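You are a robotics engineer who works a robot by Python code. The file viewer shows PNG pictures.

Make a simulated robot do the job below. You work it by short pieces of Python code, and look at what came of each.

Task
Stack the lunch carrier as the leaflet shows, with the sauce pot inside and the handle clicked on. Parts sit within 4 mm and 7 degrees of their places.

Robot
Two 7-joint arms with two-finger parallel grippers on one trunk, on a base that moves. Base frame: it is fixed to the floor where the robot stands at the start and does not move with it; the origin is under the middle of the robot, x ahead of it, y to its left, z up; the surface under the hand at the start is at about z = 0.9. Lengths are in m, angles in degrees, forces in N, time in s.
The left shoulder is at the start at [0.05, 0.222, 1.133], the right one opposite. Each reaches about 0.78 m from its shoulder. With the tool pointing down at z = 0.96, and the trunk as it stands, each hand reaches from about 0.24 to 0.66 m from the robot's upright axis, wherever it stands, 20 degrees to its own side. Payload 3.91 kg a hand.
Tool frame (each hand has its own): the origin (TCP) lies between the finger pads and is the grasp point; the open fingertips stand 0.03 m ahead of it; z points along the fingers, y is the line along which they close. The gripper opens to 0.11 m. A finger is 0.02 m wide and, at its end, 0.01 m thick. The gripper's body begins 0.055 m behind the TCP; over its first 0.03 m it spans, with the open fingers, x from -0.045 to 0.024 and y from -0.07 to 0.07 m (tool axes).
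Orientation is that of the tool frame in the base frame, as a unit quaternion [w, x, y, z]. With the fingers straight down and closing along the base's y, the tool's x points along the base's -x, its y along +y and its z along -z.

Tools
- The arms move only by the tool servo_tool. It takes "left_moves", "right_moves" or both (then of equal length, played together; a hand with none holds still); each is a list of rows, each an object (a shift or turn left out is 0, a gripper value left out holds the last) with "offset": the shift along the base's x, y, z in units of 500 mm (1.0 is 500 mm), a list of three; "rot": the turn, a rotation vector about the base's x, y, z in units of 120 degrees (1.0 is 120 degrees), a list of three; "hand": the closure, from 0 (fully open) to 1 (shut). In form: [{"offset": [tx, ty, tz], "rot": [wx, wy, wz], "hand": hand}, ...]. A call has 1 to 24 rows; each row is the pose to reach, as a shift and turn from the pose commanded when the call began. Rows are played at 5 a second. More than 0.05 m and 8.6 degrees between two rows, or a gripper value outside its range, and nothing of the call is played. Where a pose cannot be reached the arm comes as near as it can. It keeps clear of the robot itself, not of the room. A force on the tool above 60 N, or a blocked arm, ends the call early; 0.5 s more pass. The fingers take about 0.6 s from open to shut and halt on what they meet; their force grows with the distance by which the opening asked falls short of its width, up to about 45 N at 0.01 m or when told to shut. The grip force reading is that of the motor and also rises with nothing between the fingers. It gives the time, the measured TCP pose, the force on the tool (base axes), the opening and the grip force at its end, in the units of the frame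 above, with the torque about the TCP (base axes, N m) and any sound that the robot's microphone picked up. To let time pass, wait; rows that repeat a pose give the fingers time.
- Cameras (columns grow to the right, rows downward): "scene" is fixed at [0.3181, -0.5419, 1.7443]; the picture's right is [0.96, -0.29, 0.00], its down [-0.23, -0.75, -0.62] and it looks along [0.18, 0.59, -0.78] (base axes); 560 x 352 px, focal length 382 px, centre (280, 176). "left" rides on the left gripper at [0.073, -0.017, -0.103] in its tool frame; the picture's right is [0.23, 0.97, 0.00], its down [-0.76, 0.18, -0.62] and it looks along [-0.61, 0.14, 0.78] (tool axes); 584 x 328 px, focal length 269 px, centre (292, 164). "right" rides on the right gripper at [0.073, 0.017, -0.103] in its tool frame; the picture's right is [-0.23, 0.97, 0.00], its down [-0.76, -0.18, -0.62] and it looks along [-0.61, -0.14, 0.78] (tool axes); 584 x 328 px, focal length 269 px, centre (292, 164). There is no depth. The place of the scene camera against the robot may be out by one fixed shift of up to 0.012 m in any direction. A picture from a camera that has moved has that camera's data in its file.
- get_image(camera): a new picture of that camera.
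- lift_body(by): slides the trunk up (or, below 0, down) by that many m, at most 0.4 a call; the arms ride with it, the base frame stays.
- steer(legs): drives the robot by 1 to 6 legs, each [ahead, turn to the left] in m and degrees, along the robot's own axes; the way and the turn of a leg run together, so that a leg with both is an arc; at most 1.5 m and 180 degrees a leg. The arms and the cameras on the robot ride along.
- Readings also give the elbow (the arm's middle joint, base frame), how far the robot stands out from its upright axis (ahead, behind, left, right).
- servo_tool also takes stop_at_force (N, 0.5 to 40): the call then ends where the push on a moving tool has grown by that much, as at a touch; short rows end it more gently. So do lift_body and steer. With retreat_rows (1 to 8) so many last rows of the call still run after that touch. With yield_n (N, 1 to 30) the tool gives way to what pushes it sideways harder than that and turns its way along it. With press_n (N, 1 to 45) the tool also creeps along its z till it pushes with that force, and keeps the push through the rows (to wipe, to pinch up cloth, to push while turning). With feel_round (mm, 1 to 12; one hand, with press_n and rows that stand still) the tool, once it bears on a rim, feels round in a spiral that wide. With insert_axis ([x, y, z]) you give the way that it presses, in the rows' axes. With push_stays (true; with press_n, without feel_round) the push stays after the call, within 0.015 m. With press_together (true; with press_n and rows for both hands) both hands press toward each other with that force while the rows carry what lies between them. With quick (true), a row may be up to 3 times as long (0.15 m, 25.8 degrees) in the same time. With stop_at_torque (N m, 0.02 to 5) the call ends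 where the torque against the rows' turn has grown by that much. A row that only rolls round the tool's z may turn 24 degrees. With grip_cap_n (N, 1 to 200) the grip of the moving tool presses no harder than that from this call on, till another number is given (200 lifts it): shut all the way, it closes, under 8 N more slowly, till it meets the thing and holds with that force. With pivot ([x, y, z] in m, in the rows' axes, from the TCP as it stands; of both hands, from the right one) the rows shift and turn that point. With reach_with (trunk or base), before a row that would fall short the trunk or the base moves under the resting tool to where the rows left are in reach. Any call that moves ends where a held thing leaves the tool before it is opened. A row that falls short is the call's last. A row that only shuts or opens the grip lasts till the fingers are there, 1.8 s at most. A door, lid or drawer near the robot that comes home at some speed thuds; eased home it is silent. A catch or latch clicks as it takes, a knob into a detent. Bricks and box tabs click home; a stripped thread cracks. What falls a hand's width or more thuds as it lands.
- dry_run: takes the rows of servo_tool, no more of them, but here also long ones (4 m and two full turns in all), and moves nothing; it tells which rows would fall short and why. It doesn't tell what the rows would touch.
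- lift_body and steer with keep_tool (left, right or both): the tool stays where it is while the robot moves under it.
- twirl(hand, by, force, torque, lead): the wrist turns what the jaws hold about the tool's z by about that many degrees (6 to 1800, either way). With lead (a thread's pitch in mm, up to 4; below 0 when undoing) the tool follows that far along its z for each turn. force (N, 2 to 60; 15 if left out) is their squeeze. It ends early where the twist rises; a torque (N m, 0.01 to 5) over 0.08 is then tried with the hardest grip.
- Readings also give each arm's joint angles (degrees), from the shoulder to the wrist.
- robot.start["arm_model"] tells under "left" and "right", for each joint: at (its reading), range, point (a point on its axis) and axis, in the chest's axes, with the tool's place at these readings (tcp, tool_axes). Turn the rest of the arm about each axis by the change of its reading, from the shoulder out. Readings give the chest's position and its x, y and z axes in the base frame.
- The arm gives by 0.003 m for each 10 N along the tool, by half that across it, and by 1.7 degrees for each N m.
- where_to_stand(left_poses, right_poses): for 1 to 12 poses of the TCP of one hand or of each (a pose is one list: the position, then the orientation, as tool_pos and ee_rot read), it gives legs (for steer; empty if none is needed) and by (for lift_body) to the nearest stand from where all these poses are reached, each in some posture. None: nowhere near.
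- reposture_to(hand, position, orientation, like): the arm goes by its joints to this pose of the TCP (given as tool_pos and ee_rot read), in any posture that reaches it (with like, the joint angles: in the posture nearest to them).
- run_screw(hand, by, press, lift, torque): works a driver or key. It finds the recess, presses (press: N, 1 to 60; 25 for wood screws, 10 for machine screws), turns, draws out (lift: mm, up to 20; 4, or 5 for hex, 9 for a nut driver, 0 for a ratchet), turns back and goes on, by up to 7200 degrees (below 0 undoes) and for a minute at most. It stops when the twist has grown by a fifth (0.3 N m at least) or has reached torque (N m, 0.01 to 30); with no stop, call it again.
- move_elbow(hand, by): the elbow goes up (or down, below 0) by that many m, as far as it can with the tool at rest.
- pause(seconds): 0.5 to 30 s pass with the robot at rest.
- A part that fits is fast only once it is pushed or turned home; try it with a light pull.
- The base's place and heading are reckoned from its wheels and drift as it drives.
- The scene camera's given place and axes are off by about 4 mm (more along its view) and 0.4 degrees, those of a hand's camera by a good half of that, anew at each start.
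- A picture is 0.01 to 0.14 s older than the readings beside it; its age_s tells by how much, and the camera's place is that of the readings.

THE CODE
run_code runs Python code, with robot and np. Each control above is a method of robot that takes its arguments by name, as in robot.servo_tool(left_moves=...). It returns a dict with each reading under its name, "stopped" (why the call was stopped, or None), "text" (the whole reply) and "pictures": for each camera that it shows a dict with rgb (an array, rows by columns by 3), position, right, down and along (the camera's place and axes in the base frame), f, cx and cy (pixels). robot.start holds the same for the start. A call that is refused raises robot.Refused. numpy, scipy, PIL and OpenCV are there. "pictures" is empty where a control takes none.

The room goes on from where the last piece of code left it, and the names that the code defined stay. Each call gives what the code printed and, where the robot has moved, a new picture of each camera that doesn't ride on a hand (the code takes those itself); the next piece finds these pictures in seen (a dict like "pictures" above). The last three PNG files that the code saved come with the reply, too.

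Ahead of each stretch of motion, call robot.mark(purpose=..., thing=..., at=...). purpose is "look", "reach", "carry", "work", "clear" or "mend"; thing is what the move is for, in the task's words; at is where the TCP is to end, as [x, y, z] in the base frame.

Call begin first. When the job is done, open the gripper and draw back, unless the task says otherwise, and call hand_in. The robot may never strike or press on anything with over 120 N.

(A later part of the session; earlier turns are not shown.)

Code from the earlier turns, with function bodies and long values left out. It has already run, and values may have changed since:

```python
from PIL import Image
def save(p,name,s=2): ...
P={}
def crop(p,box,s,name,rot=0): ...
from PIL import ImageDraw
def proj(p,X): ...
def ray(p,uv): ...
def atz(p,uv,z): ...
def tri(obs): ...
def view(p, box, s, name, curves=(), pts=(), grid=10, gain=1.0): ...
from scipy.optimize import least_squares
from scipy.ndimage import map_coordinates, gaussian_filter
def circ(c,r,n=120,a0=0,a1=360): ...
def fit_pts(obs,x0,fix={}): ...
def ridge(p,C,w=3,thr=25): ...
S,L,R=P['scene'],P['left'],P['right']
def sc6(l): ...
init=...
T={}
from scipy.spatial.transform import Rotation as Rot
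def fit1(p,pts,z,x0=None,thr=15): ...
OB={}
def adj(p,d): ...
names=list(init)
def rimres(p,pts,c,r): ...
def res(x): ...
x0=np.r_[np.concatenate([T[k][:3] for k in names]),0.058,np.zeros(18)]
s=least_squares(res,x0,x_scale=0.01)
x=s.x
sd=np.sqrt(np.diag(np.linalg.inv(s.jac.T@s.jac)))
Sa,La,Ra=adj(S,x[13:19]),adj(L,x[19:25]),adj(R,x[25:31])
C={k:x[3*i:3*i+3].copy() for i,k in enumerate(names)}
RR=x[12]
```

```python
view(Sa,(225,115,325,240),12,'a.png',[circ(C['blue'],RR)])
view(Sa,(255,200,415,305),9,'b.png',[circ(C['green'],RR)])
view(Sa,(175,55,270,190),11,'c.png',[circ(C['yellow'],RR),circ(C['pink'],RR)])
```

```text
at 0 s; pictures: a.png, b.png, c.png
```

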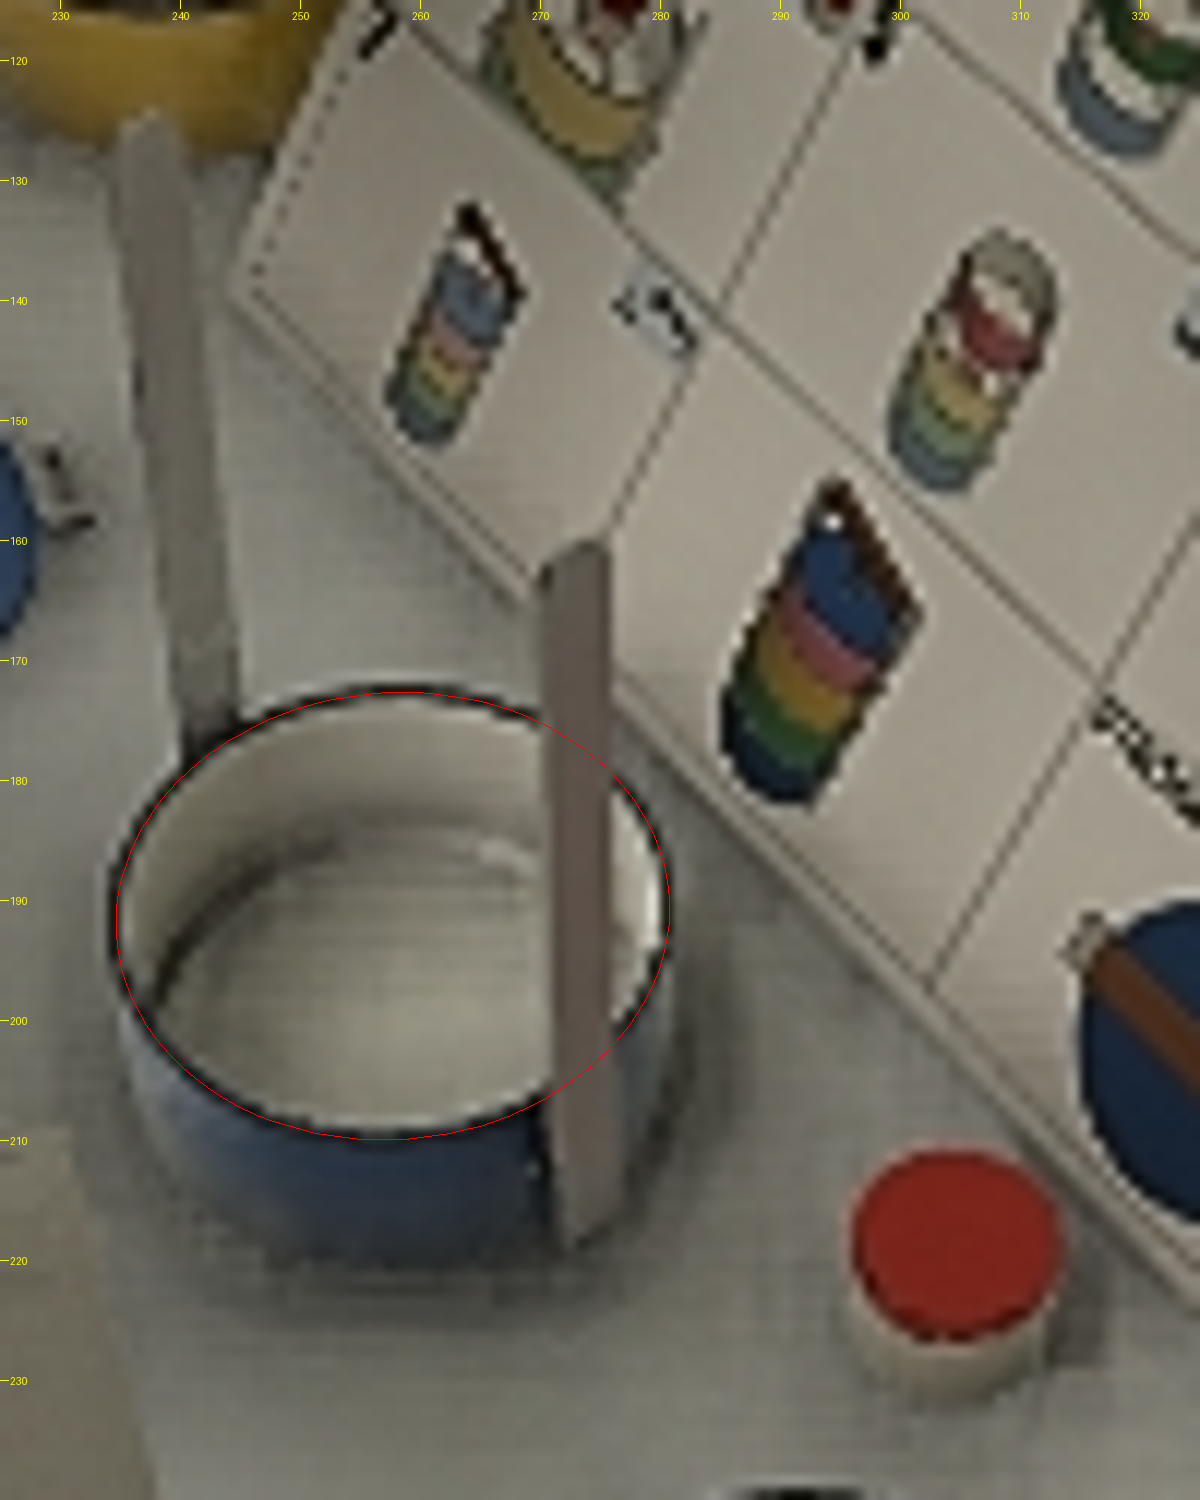

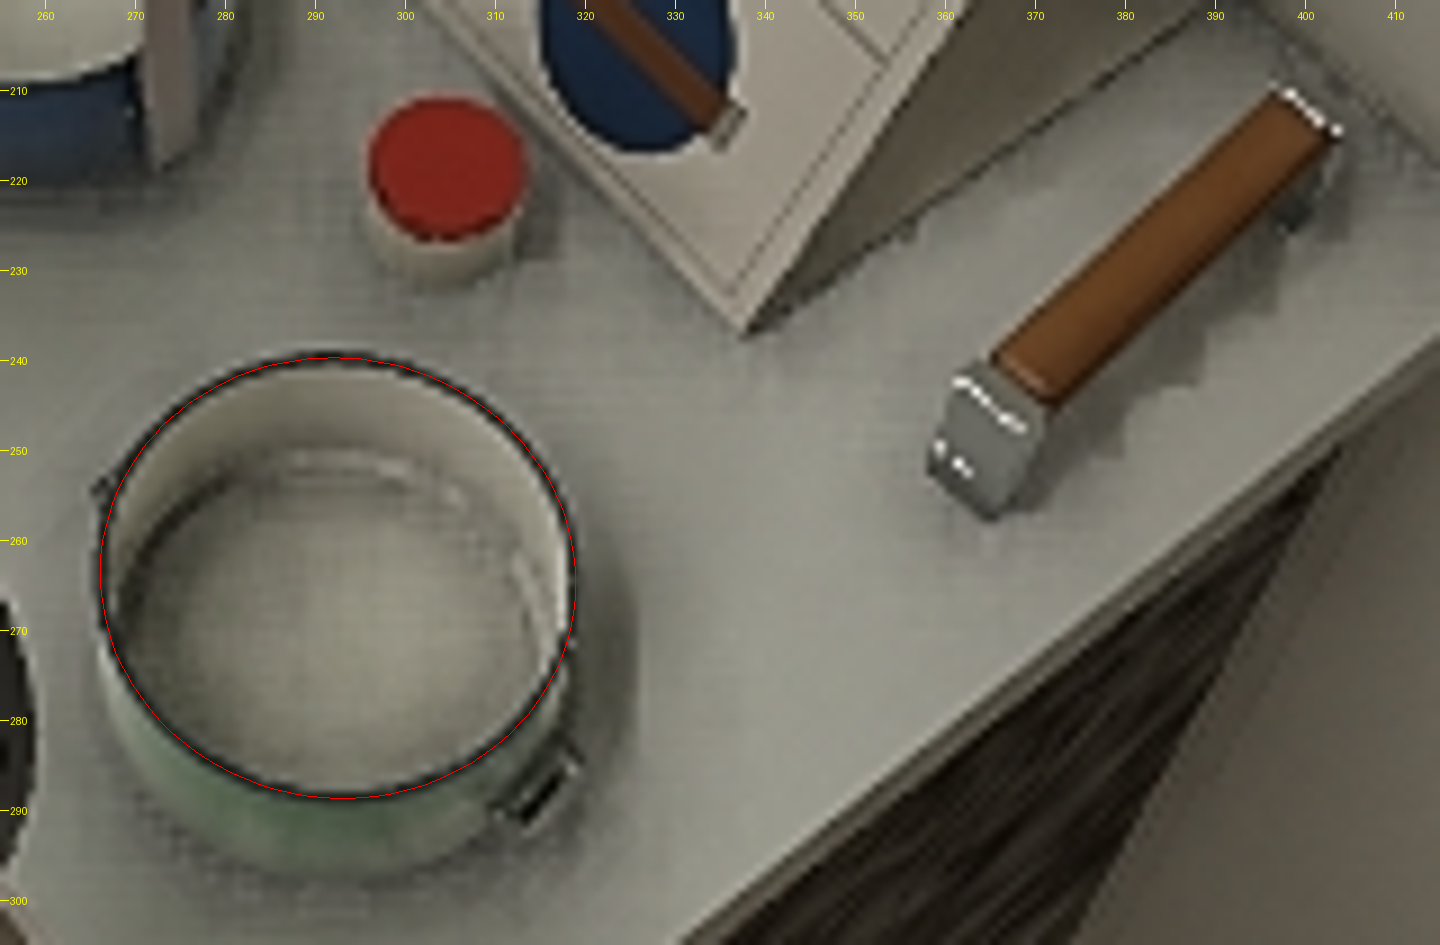

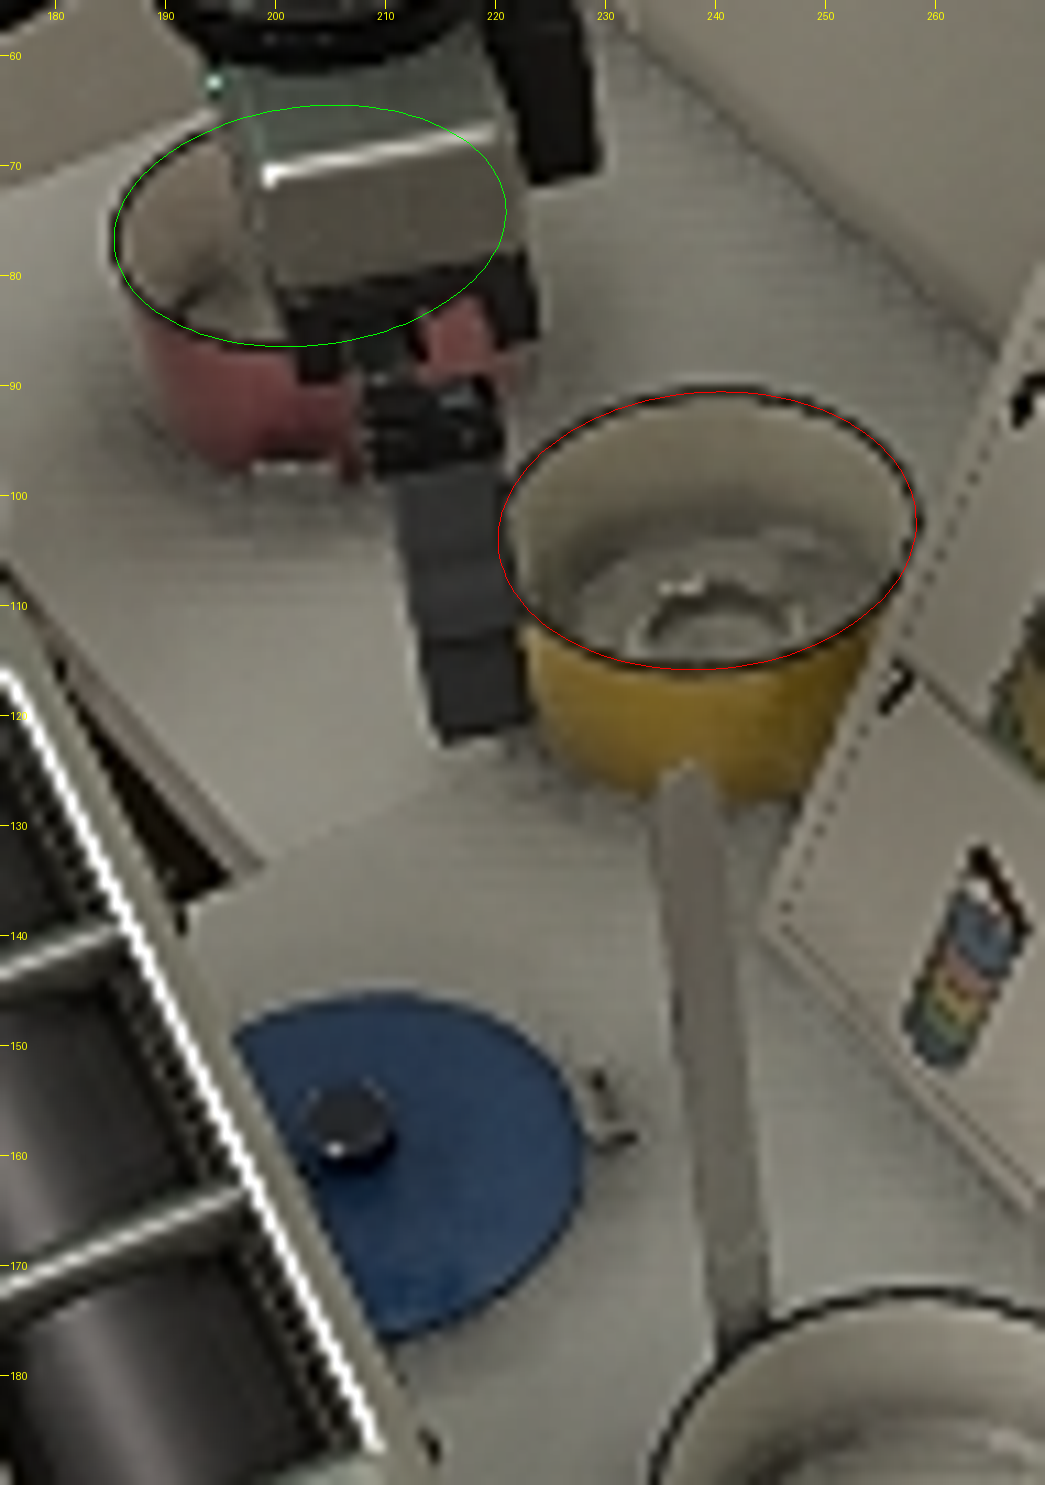

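```python
np.set_printoptions(precision=4,suppress=True,linewidth=160)
F={}
for k,o in {
'upL':[(Sa,(237.6,124.6)),(La,(194,137.3))],
'upR':[(Sa,(273,160.8)),(La,(8.5,154.5))],
'pot':[(Sa,(304.7,218.3)),(Ra,(317,186.8))],
'knob':[(Sa,(206.7,157)),(Ra,(511.7,33))],
'lidear':[(Sa,(230,156)),(Ra,(492.7,80)),(La,(327.5,54))],
'leafBL':[(Sa,(244.3,139)),(Ra,(519,105)),(La,(350,98))],
'leafBR':[(Sa,(338,236)),(La,(91,124))],
'gear':[(La,(53,8)),(Ra,(268.5,142))],
'pear':[(La,(518,78)),(Sa,(202,96))],
}.items():
    F[k],e=tri(o); print(k,F[k],e)
d=F['upL']-F['upR']; print((F['upL']+F['upR'])/2,np.linalg.norm(d),np.degrees(np.arctan2(d[1],d[0])))
for z in(0.91,0.92,0.93):
    print(z,'g',atz(Sa,(315,287.5),z)-C['green'],atz(La,(53,8),z)-C['green'],'y',atz(La,(428,85.5),z)-C['yellow'],'p',atz(La,(518,78),z)-C['pink'])
for z in (0.93,0.94,0.95): print('handle',atz(Sa,(365,245),z),atz(Sa,(400.5,212),z))
print(atz(Sa,(361.5,255),0.9))
# leaflet top corners
for z in (1.1,1.15,1.2): print(atz(Sa,(851/3,139/3),z),atz(Sa,(1217/3,413/3),z))
for uv in [(857/3,1020/3),(1275/3,685/3),(690/3,165/3),(192,138),(199,133.5)]: print('table',atz(Sa,uv,0.9))
```

```text
upL [0.4187 0.0771 1.1308] [array([ 0.1, -0.1]), array([-0.1, -0.6])]
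upR [ 0.4641 -0.0519  1.1313] [array([ 0.1, -0.1]), array([-0.1, -0.3])]
pot [ 0.5321 -0.0905  0.9299] [array([-0. ,  0.1]), array([0.1, 0.1])]
knob [0.337  0.1931 0.9188] [array([-0. ,  0.1]), array([0.3, 0.1])]
lidear [0.4038 0.1923 0.9035] [array([ 0.2, -0.4]), array([-0.3, -0.7]), array([-0.4,  0.1])]
leafBL [0.4599 0.2469 0.8996] [array([0. , 0.4]), array([ 1.6, -0.3]), array([-0.6,  0.4])]
leafBR [ 0.5999 -0.1486  0.902 ] [array([-0.4,  0.4]), array([0.2, 0.9])]
gear [ 0.4285 -0.153   0.9106] [array([-0.8,  0.9]), array([ 0.2, -0.8])]
pear [0.3703 0.456  0.9224] [array([-0.1,  1.2]), array([-0.3,  0.3])]
[0.4414 0.0126 1.131 ] 0.13677397213528378 109.38940439072552
0.91 g [ 0.0368 -0.053  -0.0414] [-0.0335  0.0531 -0.0414] y [-0.0645 -0.0085 -0.0403] p [-0.0219 -0.0605 -0.0402]
0.92 g [ 0.0347 -0.0566 -0.0314] [-0.0368  0.0603 -0.0314] y [-0.0673 -0.0146 -0.0303] p [-0.0236 -0.0698 -0.0302]
0.93 g [ 0.0326 -0.0601 -0.0214] [-0.04    0.0676 -0.0214] y [-0.0701 -0.0206 -0.0203] p [-0.0254 -0.079  -0.0202]
handle [ 0.6438 -0.203   0.93  ] [ 0.7694 -0.145   0.93  ]
handle [ 0.6398 -0.2074  0.94  ] [ 0.7639 -0.15    0.94  ]
handle [ 0.6358 -0.2117  0.95  ] [ 0.7584 -0.1551  0.95  ]
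[ 0.636  -0.2121  0.9   ]
[0.6286 0.3871 1.1   ] [ 0.7869 -0.0505  1.1   ]
[0.6046 0.3138 1.15  ] [ 0.7506 -0.0899  1.15  ]
[0.5806 0.2404 1.2   ] [ 0.7143 -0.1292  1.2   ]
table [ 0.4008 -0.3433  0.9   ]
table [ 0.8215 -0.1924  0.9   ]
table [0.5152 0.6867 0.9   ]
table [0.309 0.3   0.9  ]
table [0.3327 0.3127 0.9   ]
at 0 s; pictures: none, as the robot has not moved
```

```python
AM=robot.start['arm_model']
def fk(h,q,chest=np.array([0,0,1.1334])):
    m=AM[h]; Rm=np.eye(3); t=np.zeros(3); pts=[]
    for i in range(7):
        p=np.array(m['point'][i]); a=np.array(m['axis'][i]); a/=np.linalg.norm(a)
        pts.append(Rm@p+t+chest)
        Ri=Rot.from_rotvec(a*np.radians(q[i]-m['at'][i])).as_matrix()
        t=Rm@(p-Ri@p)+t; Rm=Rm@Ri
    return Rm@np.array(m['tcp'])+t+chest, Rm@np.array(m['tool_axes']).T, np.array(pts)
R0=Rot.from_quat([0,1,0,0])
def ori(yaw,tilt=0):  # tilt about tool y: + makes fingers point toward tool -x
    return Rot.from_euler('z',yaw,degrees=True)*R0*Rot.from_euler('y',-tilt,degrees=True)
def wq(r): q=r.as_quat(); return [q[3],q[0],q[1],q[2]]
def rq(q): return Rot.from_quat([q[1],q[2],q[3],q[0]])
def ik(h,pos,r,q0=None,cz=1.235):
    m=AM[h]; q0=np.array(m['at'] if q0 is None else q0,float); lo,hi=np.array(m['range']).T
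    def f(q):
        p,Rm,_=fk(h,q,np.array([0,0,cz])); return np.r_[(p-pos)*1000,np.degrees((Rot.from_matrix(Rm)*r.inv()).as_rotvec())*3,(q-q0)*0.005]
    s=least_squares(f,np.clip(q0,lo+1.1,hi-1.1),bounds=(lo+1,hi-1)); return s.x.round(0),np.abs(s.fun[:6]).max().round(1),fk(h,s.x,np.array([0,0,cz]))[2][3].round(3)
for nm,h,p,y,t in [('g pick far','right',(0.511,-0.174,0.946),-58.5,0),('g top far','right',(0.496,0.031,1.19),-70.6,0),('g down far','right',(0.496,0.031,0.99),-70.6,0),
 ('g pick near','right',(0.411,-0.236,0.946),-58.5,0),('g top near','right',(0.385,-0.008,1.19),-70.6,0),('g down near','right',(0.385,-0.008,0.99),-70.6,0),
 ('y pick','left',(0.475,0.297,0.946),0,0),('y top far','left',(0.496,0.031,1.19),109,0),('y down far','left',(0.496,0.031,1.04),109,0),
 ('p pick far','left',(0.449,0.508,0.946),71,0),('handle','right',(0.70,-0.178,0.95),25,0),('handle','right',(0.70,-0.178,0.95),25,30),('handle put','right',(0.44,0.012,1.18),109,30),('handle put','right',(0.44,0.012,1.18),-70,30)]:
    print(nm,ik(h,np.array(p),ori(y,t)))
print(robot.where_to_stand(right_poses=[[0.70,-0.178,0.95]+wq(ori(25)),[0.44,0.012,1.18]+wq(ori(-70))])['text'])
for uv,z in [((600/3,1000/3),0.15),((560/3,775/3),0.15),((485/3,980/3),0.25),((430/3,740/3),0.25)]: print(atz(Sa,uv,z))
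print(atz(Ra,(254,38),0.0),atz(Sa,(893/3,1005/3),0.87))
view(Sa,(0,170,320,352),5,'a.png',gain=1.5)
```

```text
g pick far (array([ 78.,  33., -90.,  80., -99.,  82., -74.]), np.float64(0.0), array([ 0.303, -0.37 ,  1.179]))
g top far (array([105.,  -0., -84.,  57., -80., 103., -50.]), np.float64(0.0), array([ 0.337, -0.201,  1.314]))
g down far (array([ 84.,   2., -92.,  65., -94.,  85., -47.]), np.float64(0.0), array([ 0.347, -0.215,  1.205]))
g pick near (array([  73.,   55.,  -87.,  109., -103.,   82.,  -67.]), np.float64(0.0), array([ 0.228, -0.455,  1.18 ]))
g top near (array([105.,  16., -80.,  96., -74., 102., -27.]), np.float64(0.0), array([ 0.331, -0.284,  1.314]))
g down near (array([  80.,   17.,  -89.,  102., -100.,   90.,  -25.]), np.float64(0.0), array([ 0.335, -0.292,  1.183]))
y pick (array([  82.,   54.,  -97.,   90.,  -95.,   76., -143.]), np.float64(0.0), array([0.24 , 0.45 , 1.206]))
y top far (array([110.,  11., -93.,  69., -72.,  98., -13.]), np.float64(0.0), array([0.328, 0.262, 1.335]))
y down far (array([ 92.,  14., -94.,  76., -87.,  87.,  -9.]), np.float64(0.0), array([0.343, 0.276, 1.244]))
p pick far (array([  82.,   69.,  -98.,   71.,  -88.,   74., -108.]), np.float64(0.0), array([0.171, 0.494, 1.214]))
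handle (array([  84.,    9., -104.,   32.,  -90.,   64., -171.]), np.float64(46.1), array([ 0.345, -0.252,  1.2  ]))
handle (array([  83.,   20., -106.,   46.,  -90.,   40., -171.]), np.float64(13.4), array([ 0.334, -0.304,  1.195]))
handle put (array([ 140.,    6., -146.,   89., -163.,  -54.,  -95.]), np.float64(29.4), array([ 0.255, -0.245,  1.45 ]))
handle put (array([111.,  -5., -96.,  73., -85., 114., -37.]), np.float64(0.0), array([ 0.325, -0.175,  1.341]))
legs: [[0.0, -26.6], [0.1677, 0.0], [0.0, 41.6]]
by: 0.0
[ 0.1528 -0.0269  0.15  ]
[0.1526 0.3162 0.15  ]
[0.0288 0.0075 0.25  ]
[-0.0078  0.3728  0.25  ]
[ 0.453  -0.2916  0.    ] [ 0.432  -0.3336  0.87  ]
at 0 s; pictures: scene, a.png
```

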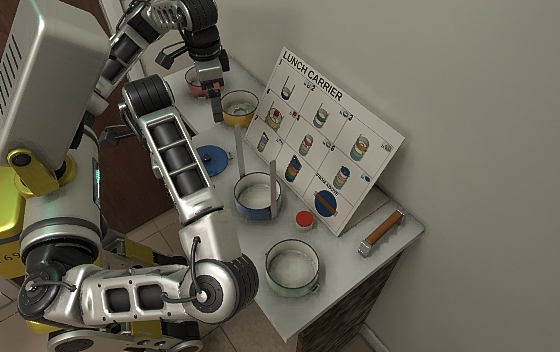

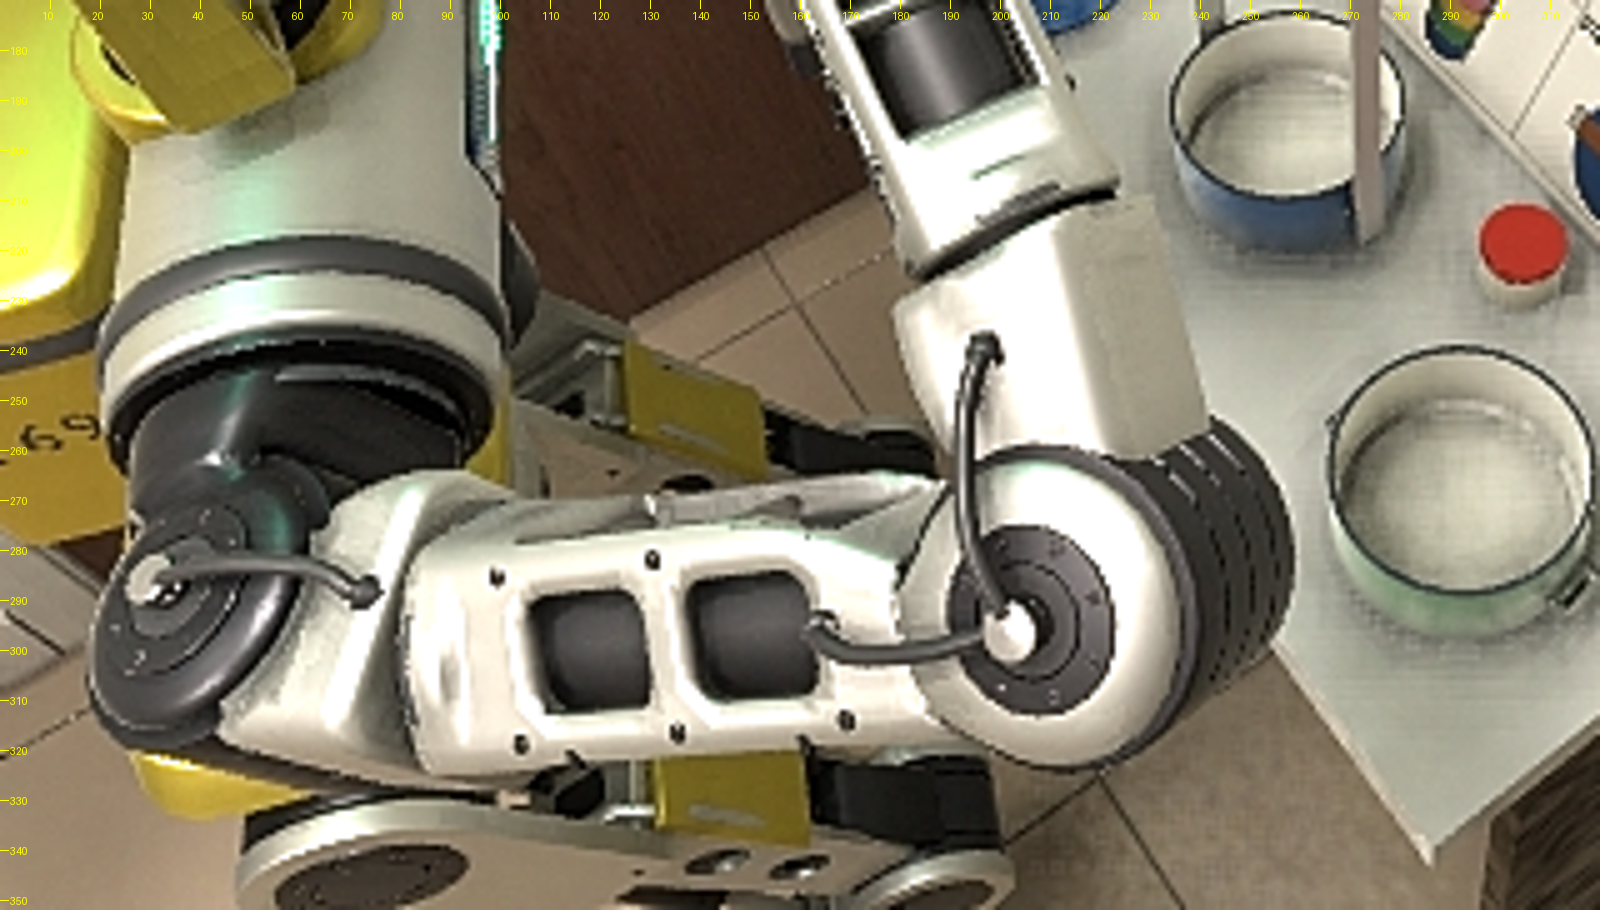

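```python
LOG=[]   # (tag, cam, picture, tool pos, tool rot, width)
ST=dict(robot.start)
def upd(r):
    for k,v in r.items():
        if k not in('pictures','text'): ST[k]=v
    return r
def pose(h): return np.array(ST[h+'_tool_pos'],float),rq(ST[h+'_ee_rot'])
PIC={}
def snap(tag,cams=('left','right','scene')):
    for c in cams:
        r=robot.get_image(camera=c); upd(r); p=r['pictures'][c]; p['cam']=c
        if c!='scene': p['tp'],p['tr']=pose(c); p['w']=ST[c+'_width']
        PIC[tag,c]=p
for c in P:
    P[c]['cam']=c
    if c!='scene': P[c]['tp'],P[c]['tr']=pose(c); P[c]['w']=0.11
    PIC['0',c]=P[c]
def yawof(r):
    m=(r*R0.inv()); return m.as_euler('zyx',degrees=True).round(2)
def rep(r,hs=('left','right')):
    print('t',r.get('time'),'stopped:',r['stopped'])
    for h in hs:
        p,o=pose(h); print(h,p,yawof(o),'F',ST[h+'_ft_force'],'T',ST[h+'_torque'],'w',ST[h+'_width'],'g',ST[h+'_grasp_force'],'q',ST[h+'_joint angles'],'el',ST[h+'_elbow'])
    for l in r['text'].split('\n'):
        if not l.startswith(('left_','right_','time','chest axes','stands out','trunk travel','robot x')): print('  |',l)
robot.mark(purpose='reach',thing='green tin',at=[0.268,-0.076,1.281])
r=upd(robot.lift_body(by=0.1)); rep(r)
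snap('1')
save(PIC['1','left'],'l.png'); save(PIC['1','right'],'r.png')
print(robot.get_image(camera='left').keys())
```

```text
t 1.8 stopped: None
left [0.3788 0.139  1.2861] [ 0.11  0.   -0.  ] F [0.3, -0.3, 0.2] T [0.01, 0.0, 0.0] w 0.1097 g 0.1 q [115.5, 34.8, -75.2, 96.9, -63.3, 115.0, -108.9] el [0.2754, 0.374, 1.3434]
right [ 0.2683 -0.0759  1.2814] [-0.11  0.   -0.  ] F [0.0, 0.0, 0.3] T [0.0, 0.03, 0.03] w 0.11 g 0.0 q [110.1, 24.5, -59.4, 113.5, -54.4, 115.2, -77.6] el [0.3053, -0.3326, 1.3337]
  | chest position: [0.0008, 0.0003, 1.2319]
dict_keys(['stopped', 'text', 'taken', 'pictures'])
at 2 s; pictures: scene, l.png, r.png
```

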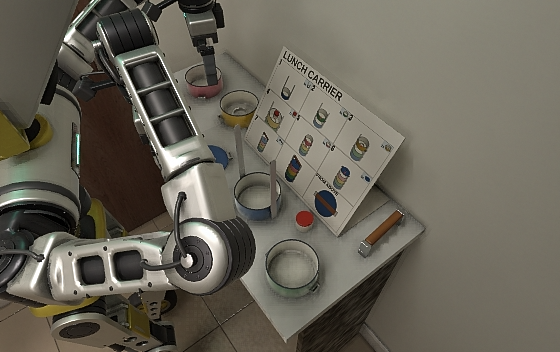

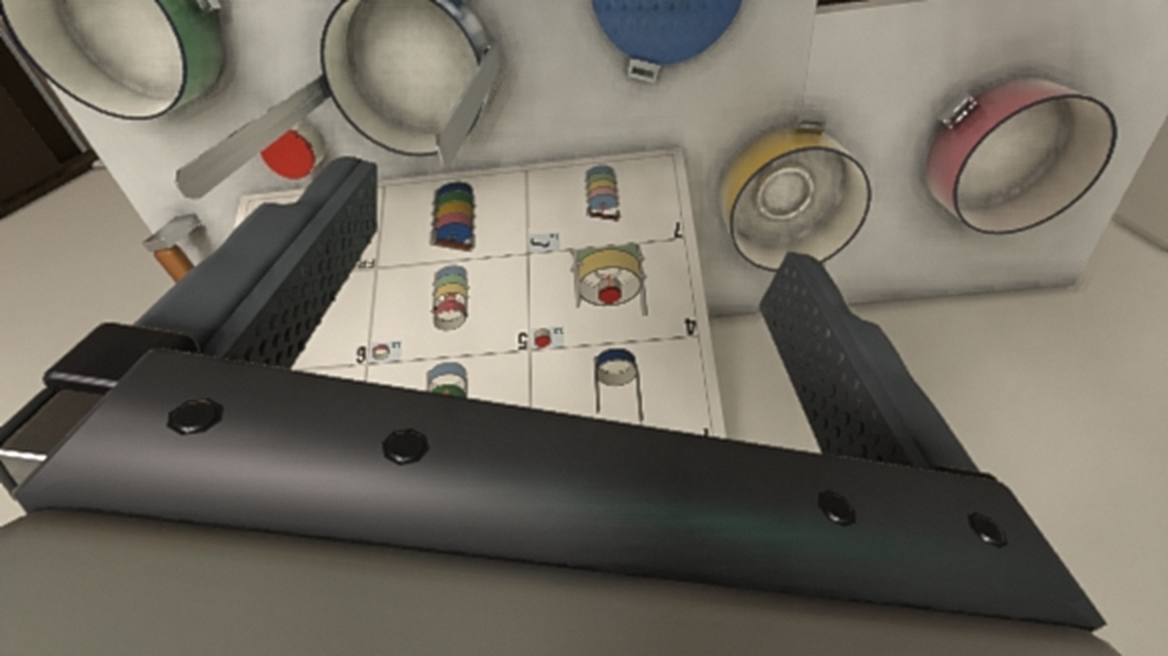

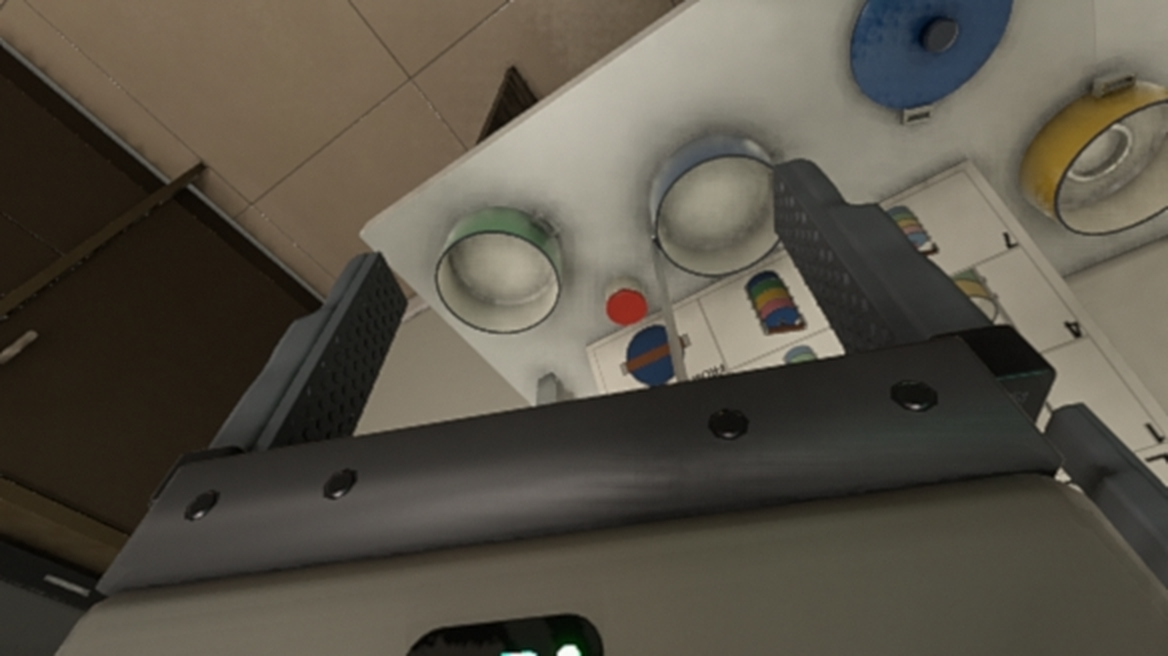

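```python
MOUNT={}
for h in('left','right'):
    p=PIC['0',h]; Ri=p['tr'].inv()
    MOUNT[h]={'position':Ri.apply(p['position']-p['tp']),**{k:Ri.apply(p[k]) for k in('right','down','along')}}
    p=PIC['1',h]; Ri=p['tr'].inv()
    print(MOUNT[h],Ri.apply(p['position']-p['tp']),Ri.apply(p['along']))
def vcam(h,pos,r):
    m=MOUNT[h]; return {'position':np.array(pos)+r.apply(m['position']),**{k:r.apply(m[k]) for k in('right','down','along')},'f':269.1,'cx':292,'cy':164}
def hidden(h,pos,r,w,X):
    c=MOUNT[h]['position']; Xt=r.inv().apply(np.array(X)-pos)
    pts=c+np.linspace(0,1,400)[:,None]*(Xt-c); x,y,z=pts.T
    th=np.where(z>0,0.011,0.02)
    fing=(abs(x)<0.0115)&(abs(y)>w/2)&(abs(y)<w/2+th)&(z<0.031)&(z>-0.056)
    body=(x<0.024)&(x>-0.045)&(abs(y)<0.06)&(z<-0.055)&(z>-0.2)
    return bool((fing|body).any())
def show(h,pos,yaw,w,things):
    r=ori(yaw); c=vcam(h,pos,r)
    print(h,pos,yaw,{k:(proj(c,X).round(0).tolist(),'HID' if hidden(h,np.array(pos),r,w,X) else '') for k,X in things.items()})
th={'upL':F['upL'],'upR':F['upR'],'blue':C['blue'],'green':C['green'],'yellow':C['yellow']}
for pos,yaw in[((0.36,0.24,1.27),-15),((0.33,0.22,1.28),0),((0.33,0.23,1.25),-10)]: show('left',pos,yaw,0.035,th)
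for pos,yaw in[((0.39,-0.085,1.28),-15),((0.39,-0.085,1.26),0),((0.41,-0.09,1.25),-10),((0.38,-0.085,1.25),-10)]:
    for w in (0.035,): show('right',pos,yaw,w,th)
```

```text
{'position': array([ 0.0739, -0.0173, -0.1023]), 'right': array([0.2265, 0.9741, 0.0015]), 'down': array([-0.7615,  0.178 , -0.6233]), 'along': array([-0.6074,  0.14  ,  0.782 ])} [ 0.0719 -0.0182 -0.1034] [-0.6066  0.1408  0.7825]
{'position': array([ 0.0744,  0.0153, -0.1033]), 'right': array([-0.227,  0.974, -0.001]), 'down': array([-0.7625, -0.1784, -0.622 ]), 'along': array([-0.606 , -0.1404,  0.783 ])} [ 0.0732  0.0155 -0.1021] [-0.6069 -0.1412  0.7822]
left (0.36, 0.24, 1.27) -15 {'upL': ([136.0, 124.0], ''), 'upR': ([40.0, 162.0], ''), 'blue': ([152.0, 80.0], ''), 'green': ([28.0, 96.0], ''), 'yellow': ([365.0, 94.0], '')}
left (0.33, 0.22, 1.28) 0 {'upL': ([138.0, 110.0], ''), 'upR': ([16.0, 123.0], ''), 'blue': ([147.0, 60.0], ''), 'green': ([-3.0, 41.0], ''), 'yellow': ([347.0, 123.0], 'HID')}
left (0.33, 0.23, 1.25) -10 {'upL': ([136.0, 148.0], ''), 'upR': ([28.0, 177.0], ''), 'blue': ([150.0, 91.0], ''), 'green': ([15.0, 97.0], ''), 'yellow': ([362.0, 121.0], '')}
right (0.39, -0.085, 1.28) -15 {'upL': ([492.0, -10.0], ''), 'upR': ([356.0, 107.0], ''), 'blue': ([369.0, 17.0], ''), 'green': ([250.0, 96.0], ''), 'yellow': ([673.0, -114.0], '')}
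right (0.39, -0.085, 1.26) 0 {'upL': ([492.0, 53.0], ''), 'upR': ([343.0, 130.0], 'HID'), 'blue': ([367.0, 42.0], ''), 'green': ([230.0, 88.0], ''), 'yellow': ([628.0, 6.0], '')}
right (0.41, -0.09, 1.25) -10 {'upL': ([522.0, -16.0], ''), 'upR': ([356.0, 107.0], ''), 'blue': ([373.0, 12.0], ''), 'green': ([238.0, 88.0], ''), 'yellow': ([696.0, -96.0], '')}
right (0.38, -0.085, 1.25) -10 {'upL': ([511.0, 31.0], ''), 'upR': ([359.0, 135.0], 'HID'), 'blue': ([374.0, 36.0], ''), 'green': ([245.0, 105.0], ''), 'yellow': ([678.0, -61.0], '')}
at 2 s; pictures: none, as the robot has not moved
```

```python
for i in range(3):
    r=robot.get_image(camera='left'); p=r['pictures']['left']; print(p['position'],p['along'],r['taken'],r['text'])
print(PIC['1','left']['position'],PIC['0','left']['position'],robot.start['pictures'].keys())
r=robot.dry_run(right_moves=[{'offset':[0.1,0,0]}]); print(r.keys(), r['text'])
for h in('left','right'):
    p,Rm,_=fk(h,ST[h+'_joint angles'],np.array(ST['chest position'])); print(p,yawof(Rot.from_matrix(Rm)))
```

```text
[0.3069 0.1207 1.3895] [ 0.6063  0.142  -0.7825]  taken
[0.3069 0.1207 1.3895] [ 0.6063  0.142  -0.7825]  taken
[0.3069 0.1207 1.3895] [ 0.6063  0.142  -0.7825]  taken
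[0.3069 0.1207 1.3895] [0.3061 0.1208 1.2892] dict_keys(['scene', 'right', 'left'])
dict_keys(['stopped', 'text', 'every row is in reach', 'pictures']) every row is in reach
[0.38   0.1393 1.2862] [0.17 0.02 0.02]
[ 0.2693 -0.0765  1.2803] [-0.02  0.03  0.01]
at 2 s; pictures: scene
```

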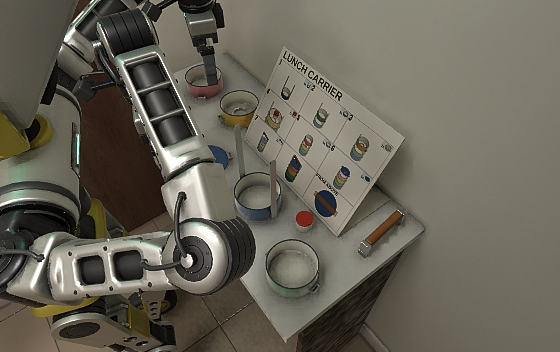

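```python
from scipy.interpolate import PchipInterpolator, CubicSpline
CMD={'left':[np.array([0.3794,0.1386,1.2868]),ori(0.1)],'right':[np.array([0.2683,-0.076,1.281]),ori(-0.1)]}
HAND={'left':0.0,'right':0.0}
def clos(w): return float(np.clip(1-w/0.11,0,1))
def path(h,wps,n=None,v=0.035,wmax=7.0,ease=True):
    # wps: list of (pos, Rot, closure or None); smooth path from the commanded pose
    p0,r0=CMD[h]; Ps=[p0];Rv=[np.zeros(3)];Hs=[HAND[h]]
    for p,r,c in wps:
        Ps.append(np.array(p,float)); Rv.append((r*r0.inv()).as_rotvec()); Hs.append(Hs[-1] if c is None else c)
    Ps=np.array(Ps);Rv=np.array(Rv)
    seg=np.maximum(np.maximum(np.linalg.norm(np.diff(Ps,axis=0),axis=1)/v,np.degrees(np.linalg.norm(np.diff(Rv,axis=0),axis=1))/wmax),1e-3)
    t=np.r_[0,np.cumsum(seg)]; Y=np.c_[Ps,Rv,Hs]
    f=PchipInterpolator(t,Y) if len(t)>2 else (lambda s:Y[0]+np.outer(s/t[-1],Y[1]-Y[0]))
    N=n or max(2,int(np.ceil(t[-1]*(1.15 if ease else 1))))
    while True:
        s=np.arange(0,N+1)/N
        if ease: s=0.55*s+0.45*(3*s**2-2*s**3)
        Z=f(s*t[-1])
        if n or (np.linalg.norm(np.diff(Z[:,:3],axis=0),axis=1).max()<0.048 and np.degrees(np.linalg.norm(np.diff(Z[:,3:6],axis=0),axis=1)).max()<8.4): break
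        N+=1
    return [{'offset':((z[:3]-p0)/0.5).tolist(),'rot':(np.degrees(z[3:6])/120).tolist(),'hand':float(np.clip(z[6],0,1))} for z in Z[1:]]
def play(rows,hold=0,**kw):
    for h in rows: rows[h]=rows[h]+[rows[h][-1]]*hold
    r=upd(robot.servo_tool(**{h+'_moves':m for h,m in rows.items()},**kw))
    for h,m in rows.items():
        if r['stopped'] or 'press_n' in kw or 'yield_n' in kw: CMD[h]=list(pose(h))
        else:
            CMD[h]=[CMD[h][0]+np.array(m[-1]['offset'])*0.5,Rot.from_rotvec(np.radians(np.array(m[-1]['rot'])*120))*CMD[h][1]]
        HAND[h]=m[-1].get('hand',HAND[h])
    rep(r,list(rows))
    for h in rows: print('  cmd-meas',h,((CMD[h][0]-pose(h)[0])*1000).round(1),np.degrees((CMD[h][1]*pose(h)[1].inv()).as_rotvec()).round(2))
    return r
def go(hold=0,n=None,v=0.035,ease=True,dry=False,kw={},**W):
    N=n or max(len(path(h,w,v=v,ease=ease)) for h,w in W.items())
    rows={h:path(h,w,n=N,v=v,ease=ease) for h,w in W.items()}
    if dry:
        t=robot.dry_run(**{h+'_moves':m for h,m in rows.items()})['text']; print(N,t); return t
    return play(rows,hold,**kw)
def snap(tag,cams=('left','right','scene')):
    for c in cams:
        p=robot.get_image(camera=c)['pictures'][c]; p['cam']=c
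        if c!='scene': p['tp'],p['tr']=pose(c); p['w']=ST[c+'_width']; p['cmd']=list(CMD[c])
        PIC[tag,c]=p
for h,s in(('left',-1),('right',1)): MOUNT[h]['position']=np.array([0.073,0.017*s,-0.103])
show('right',(0.41,-0.085,1.26),-4,0.035,th)
robot.mark(purpose='reach',thing='green tin',at=[0.41,-0.085,1.26])
go(right=[((0.41,-0.085,1.26),ori(-4),clos(0.035))],left=[((0.36,0.24,1.27),ori(-12),clos(0.035))],n=6)
snap('2'); save(PIC['2','left'],'l.png'); save(PIC['2','right'],'r.png')
```

```text
right (0.41, -0.085, 1.26) -4 {'upL': ([499.0, 10.0], ''), 'upR': ([342.0, 108.0], 'HID'), 'blue': ([365.0, 20.0], ''), 'green': ([228.0, 80.0], ''), 'yellow': ([653.0, -42.0], '')}
t 3.6 stopped: None
right [ 0.4124 -0.0858  1.2589] [-3.9  -0.11 -0.  ] F [-0.1, 0.3, -0.4] T [0.03, 0.02, 0.02] w 0.035 g 0.0 q [120.8, 26.1, -89.9, 89.9, -62.0, 103.1, -109.1] el [0.2869, -0.3343, 1.3743]
left [0.3595 0.2383 1.2694] [-11.93   0.24  -0.09] F [0.7, -0.2, -1.4] T [0.02, 0.02, 0.02] w 0.0349 g 0.0 q [128.0, 54.4, -92.5, 106.0, -59.4, 110.5, -135.2] el [0.202, 0.4513, 1.3479]
  | left joints allow a turn about the tool's z of: [40.0, -320.0]
  | right joints allow a turn about the tool's z of: [310.0, -60.0]
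  | chest position: [-0.0005, -0.0004, 1.2316]
  cmd-meas right [-2.4  0.8  1.1] [ 0.    0.11 -0.1 ]
  cmd-meas left [0.5 1.7 0.6] [ 0.09 -0.24 -0.07]
at 4 s; pictures: scene, l.png, r.png
```

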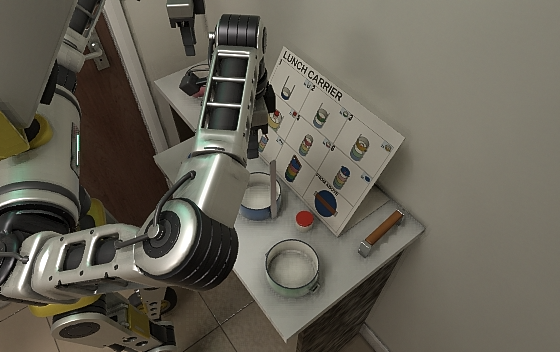

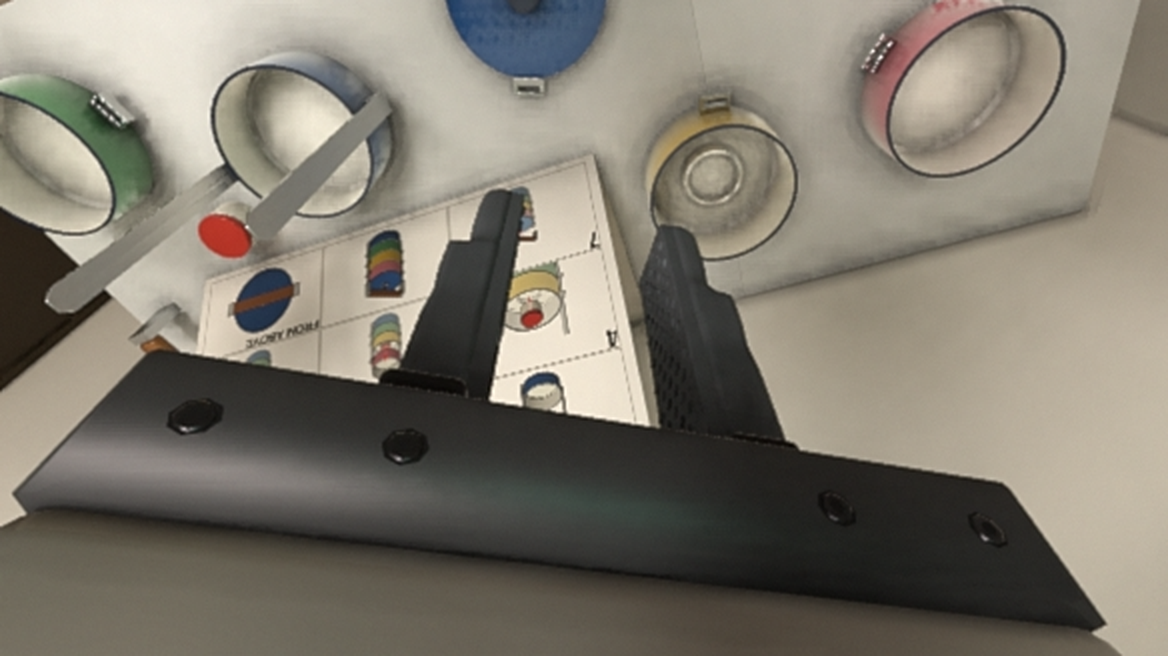

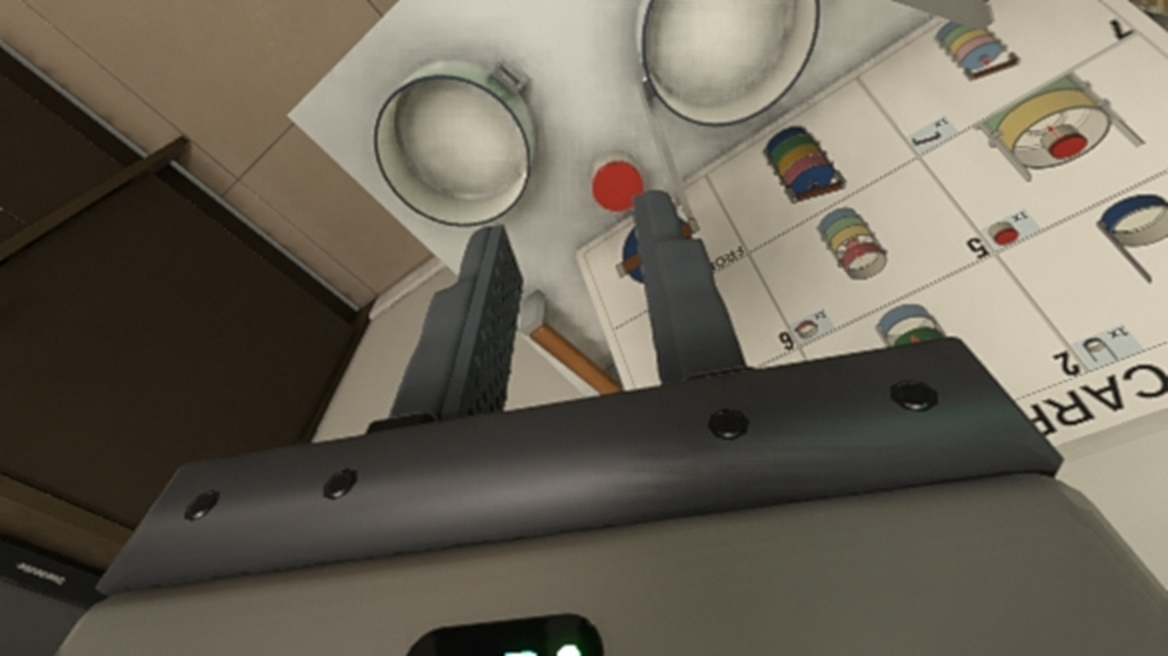

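```python
DM={'left':np.zeros(6),'right':np.zeros(6),'scene':x[13:19].copy()}
DP={}
def cam(key,DM=DM,DP=DP):
    p=PIC[key]; c=p['cam']
    if c=='scene': return adj(p,DM[c])
    d=np.r_[p['tr'].apply(DM[c][:3]),p['tr'].apply(DM[c][3:])]
    return adj(p,d+DP.get(key,0))
for h,s in(('left',19),('right',25)):
    r=PIC['0',h]['tr'].inv(); DM[h]=np.r_[r.apply(x[s:s+3]),r.apply(x[s+3:s+6])]
RIM={}  # (circle name, pic key) -> points
PTS={}  # (point name, pic key) -> uv
def addrim(k,key,thr=15,w=3,minn=25,a0=0,a1=360):
    p=cam(key); c=C[k]; x=np.r_[c,RR]
    for ww in (w,2,1.2):
        b=ridge(p,circ(x[:3],x[3],160,a0,a1),w=ww,thr=thr)
        if len(b)<minn: return print('none',k,key,len(b))
        x=least_squares(lambda y:np.r_[rimres(p,b,y,RR),(y-c)/0.01],x[:3],loss='soft_l1',f_scale=0.2,x_scale=0.01).x; x=np.r_[x,RR]
    e=rimres(p,b,x[:3],RR); b=np.array(b)[abs(e)<0.45]
    if len(b)<minn: return print('none',k,key,len(b))
    RIM[k,key]=b; print(k,key,len(b),((x[:3]-c)*1000).round(1),e[abs(e)<0.45].std().round(2))
for (k,nm),b in OB.items(): RIM[k,('0',{'S':'scene','L':'left','R':'right'}[nm])]=np.array(b)
for k,key in [(k,(t,'left')) for k in names for t in '12']+[('blue',('1','right')),('green',('1','right')),('yellow',('1','right')),('blue',('2','right')),('green',('2','right')),('pink',('1','scene'))]: addrim(k,key)
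del RIM['pink',('0','scene')]
def bundle(verbose=True):
    global RR
    cn=sorted({k for k,_ in RIM}); pn=sorted({k for k,_ in PTS}); keys=sorted({key for _,key in list(RIM)+list(PTS) if key[1]!='scene'})
    x0=np.r_[RR,np.concatenate([DM[c] for c in('left','right','scene')]),np.concatenate([C[k] for k in cn]),np.concatenate([F[k] for k in pn]) if pn else [],np.concatenate([DP.get(k,np.zeros(6)) for k in keys])]
    def un(x):
        dm=dict(zip(('left','right','scene'),x[1:19].reshape(3,6))); i=19
        cc=dict(zip(cn,x[i:i+3*len(cn)].reshape(-1,3))); i+=3*len(cn)
        ff=dict(zip(pn,x[i:i+3*len(pn)].reshape(-1,3))); i+=3*len(pn)
        return x[0],dm,cc,ff,dict(zip(keys,x[i:].reshape(-1,6)))
    allk={key for _,key in list(RIM)+list(PTS)}
    def res(x):
        rr,dm,cc,ff,dp=un(x); cs={k:cam(k,dm,dp) for k in allk}; o=[]
        for (k,key),b in RIM.items(): o.append(rimres(cs[key],b,cc[k],rr)/0.5*(0.6 if key[1]=='scene' else 1))
        for (k,key),uv in PTS.items(): o.append((proj(cs[key],ff[k])-uv)/0.35)
        for c in('left','right'): o+=[dm[c][:3]/0.0018,dm[c][3:]/0.003]
        o+=[dm['scene'][:3]/0.008,dm['scene'][3:]/0.005]
        for k in keys: o+=[dp[k][:3]/0.0006,dp[k][3:]/0.0015]
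        return np.concatenate(o)
    s=least_squares(res,x0,x_scale=0.01); sd=np.sqrt(np.diag(np.linalg.inv(s.jac.T@s.jac)))
    RR,dm,cc,ff,dp=un(s.x); _,sdm,scc,sff,_=un(sd)
    DM.update(dm);C.update(cc);F.update(ff);DP.update(dp)
    if verbose:
        print('R',round(RR,5),'rms',s.fun.std().round(2))
        for c in dm: print(c,(dm[c]*1000).round(1),(sdm[c]*1000).round(1))
        for c in cc: print(c,cc[c],(scc[c]*1000).round(1))
        for c in ff: print(c,ff[c],(sff[c]*1000).round(1),[(proj(cam(key),ff[c])-uv).round(1).tolist() for (k,key),uv in PTS.items() if k==c])
        for c in dp: print('  ',c,(dp[c]*1000).round(1))
bundle()
U=lambda a:np.array([np.cos(np.radians(a)),np.sin(np.radians(a)),0])
Z=np.array([0,0,1.])
def upright(tip,a,w=0.015,wt=0.008,ch=0.008,z0=0.915):
    n=U(a-90); b=tip.copy(); b[2]=z0
    return np.array([b-n*w/2,tip-n*w/2-Z*ch,tip-n*wt/2,tip+n*wt/2,tip+n*w/2-Z*ch,b+n*w/2])
ups=[upright(F['upL'],109.4),upright(F['upR'],109.4)]
view(cam(('2','left')),(10,20,210,170),7,'a.png',ups)
view(cam(('1','left')),(70,0,270,110),7,'b.png',ups)
view(cam(('2','right')),(230,0,520,130),5,'c.png',ups)
```

```text
blue ('1', 'left') 89 [0.2 0.4 0.6] 0.13
blue ('2', 'left') 121 [-0.4  1.5  0.5] 0.18
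green ('1', 'left') 87 [-1.2  2.8  4.3] 0.21
green ('2', 'left') 79 [ 0.7  0.  -1.6] 0.16
yellow ('1', 'left') 135 [-0.3 -0.8  1.9] 0.17
yellow ('2', 'left') 127 [-0.1  0.  -0. ] 0.15
pink ('1', 'left') 157 [-0.6 -1.9  2.3] 0.16
pink ('2', 'left') 155 [-0.7 -1.9  2.2] 0.14
blue ('1', 'right') 110 [ 0.8 -0.7  0.4] 0.19
green ('1', 'right') 139 [ 0.9 -0.2  0.8] 0.17
yellow ('1', 'right') 94 [ 1.9 -1.6 -2. ] 0.13
blue ('2', 'right') 91 [ 1.8  0.7 -3. ] 0.15
green ('2', 'right') 149 [ 0.7 -0.1  0.1] 0.23
pink ('1', 'scene') 107 [ 0.8 -1.  -0.1] 0.19
R 0.05912 rms 0.37
left [ 0.3 -1.   3.1 -3.2 -3.1 -1.3] [1.3 1.3 1.3 1.1 1.3 1.9]
right [-0.5  1.6 -3.2 -3.8 -0.  -1.2] [1.3 1.3 1.3 1.2 1.4 1.9]
scene [  4.  -14.9  -1.4  -1.2  -0.7  -4.7] [2.7 2.5 2.8 1.7 2.8 1.9]
blue [0.4416 0.013  0.9512] [1.3 1.3 1.9]
green [ 0.4627 -0.2043  0.9509] [1.4 1.5 1.9]
pink [0.3941 0.5262 0.9521] [1.6 2.1 2. ]
yellow [0.4765 0.3562 0.9516] [1.5 1.7 1.9]
   ('0', 'left') [ 0.   0.3 -0.3  0.2 -1.3  0.2]
   ('0', 'right') [ 0.6  0.6  0.1 -1.1  0.3  0.4]
   ('1', 'left') [-0.  -0.2 -0.6  0.5  0.3 -0.2]
   ('1', 'right') [-0.4 -0.1  0.7  1.4  0.8 -0.1]
   ('2', 'left') [-0.1 -0.1  0.6  0.2  0.2  0.3]
   ('2', 'right') [-0.2 -0.3 -0.4  0.6 -1.1  0. ]
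at 4 s; pictures: a.png, b.png, c.png
```

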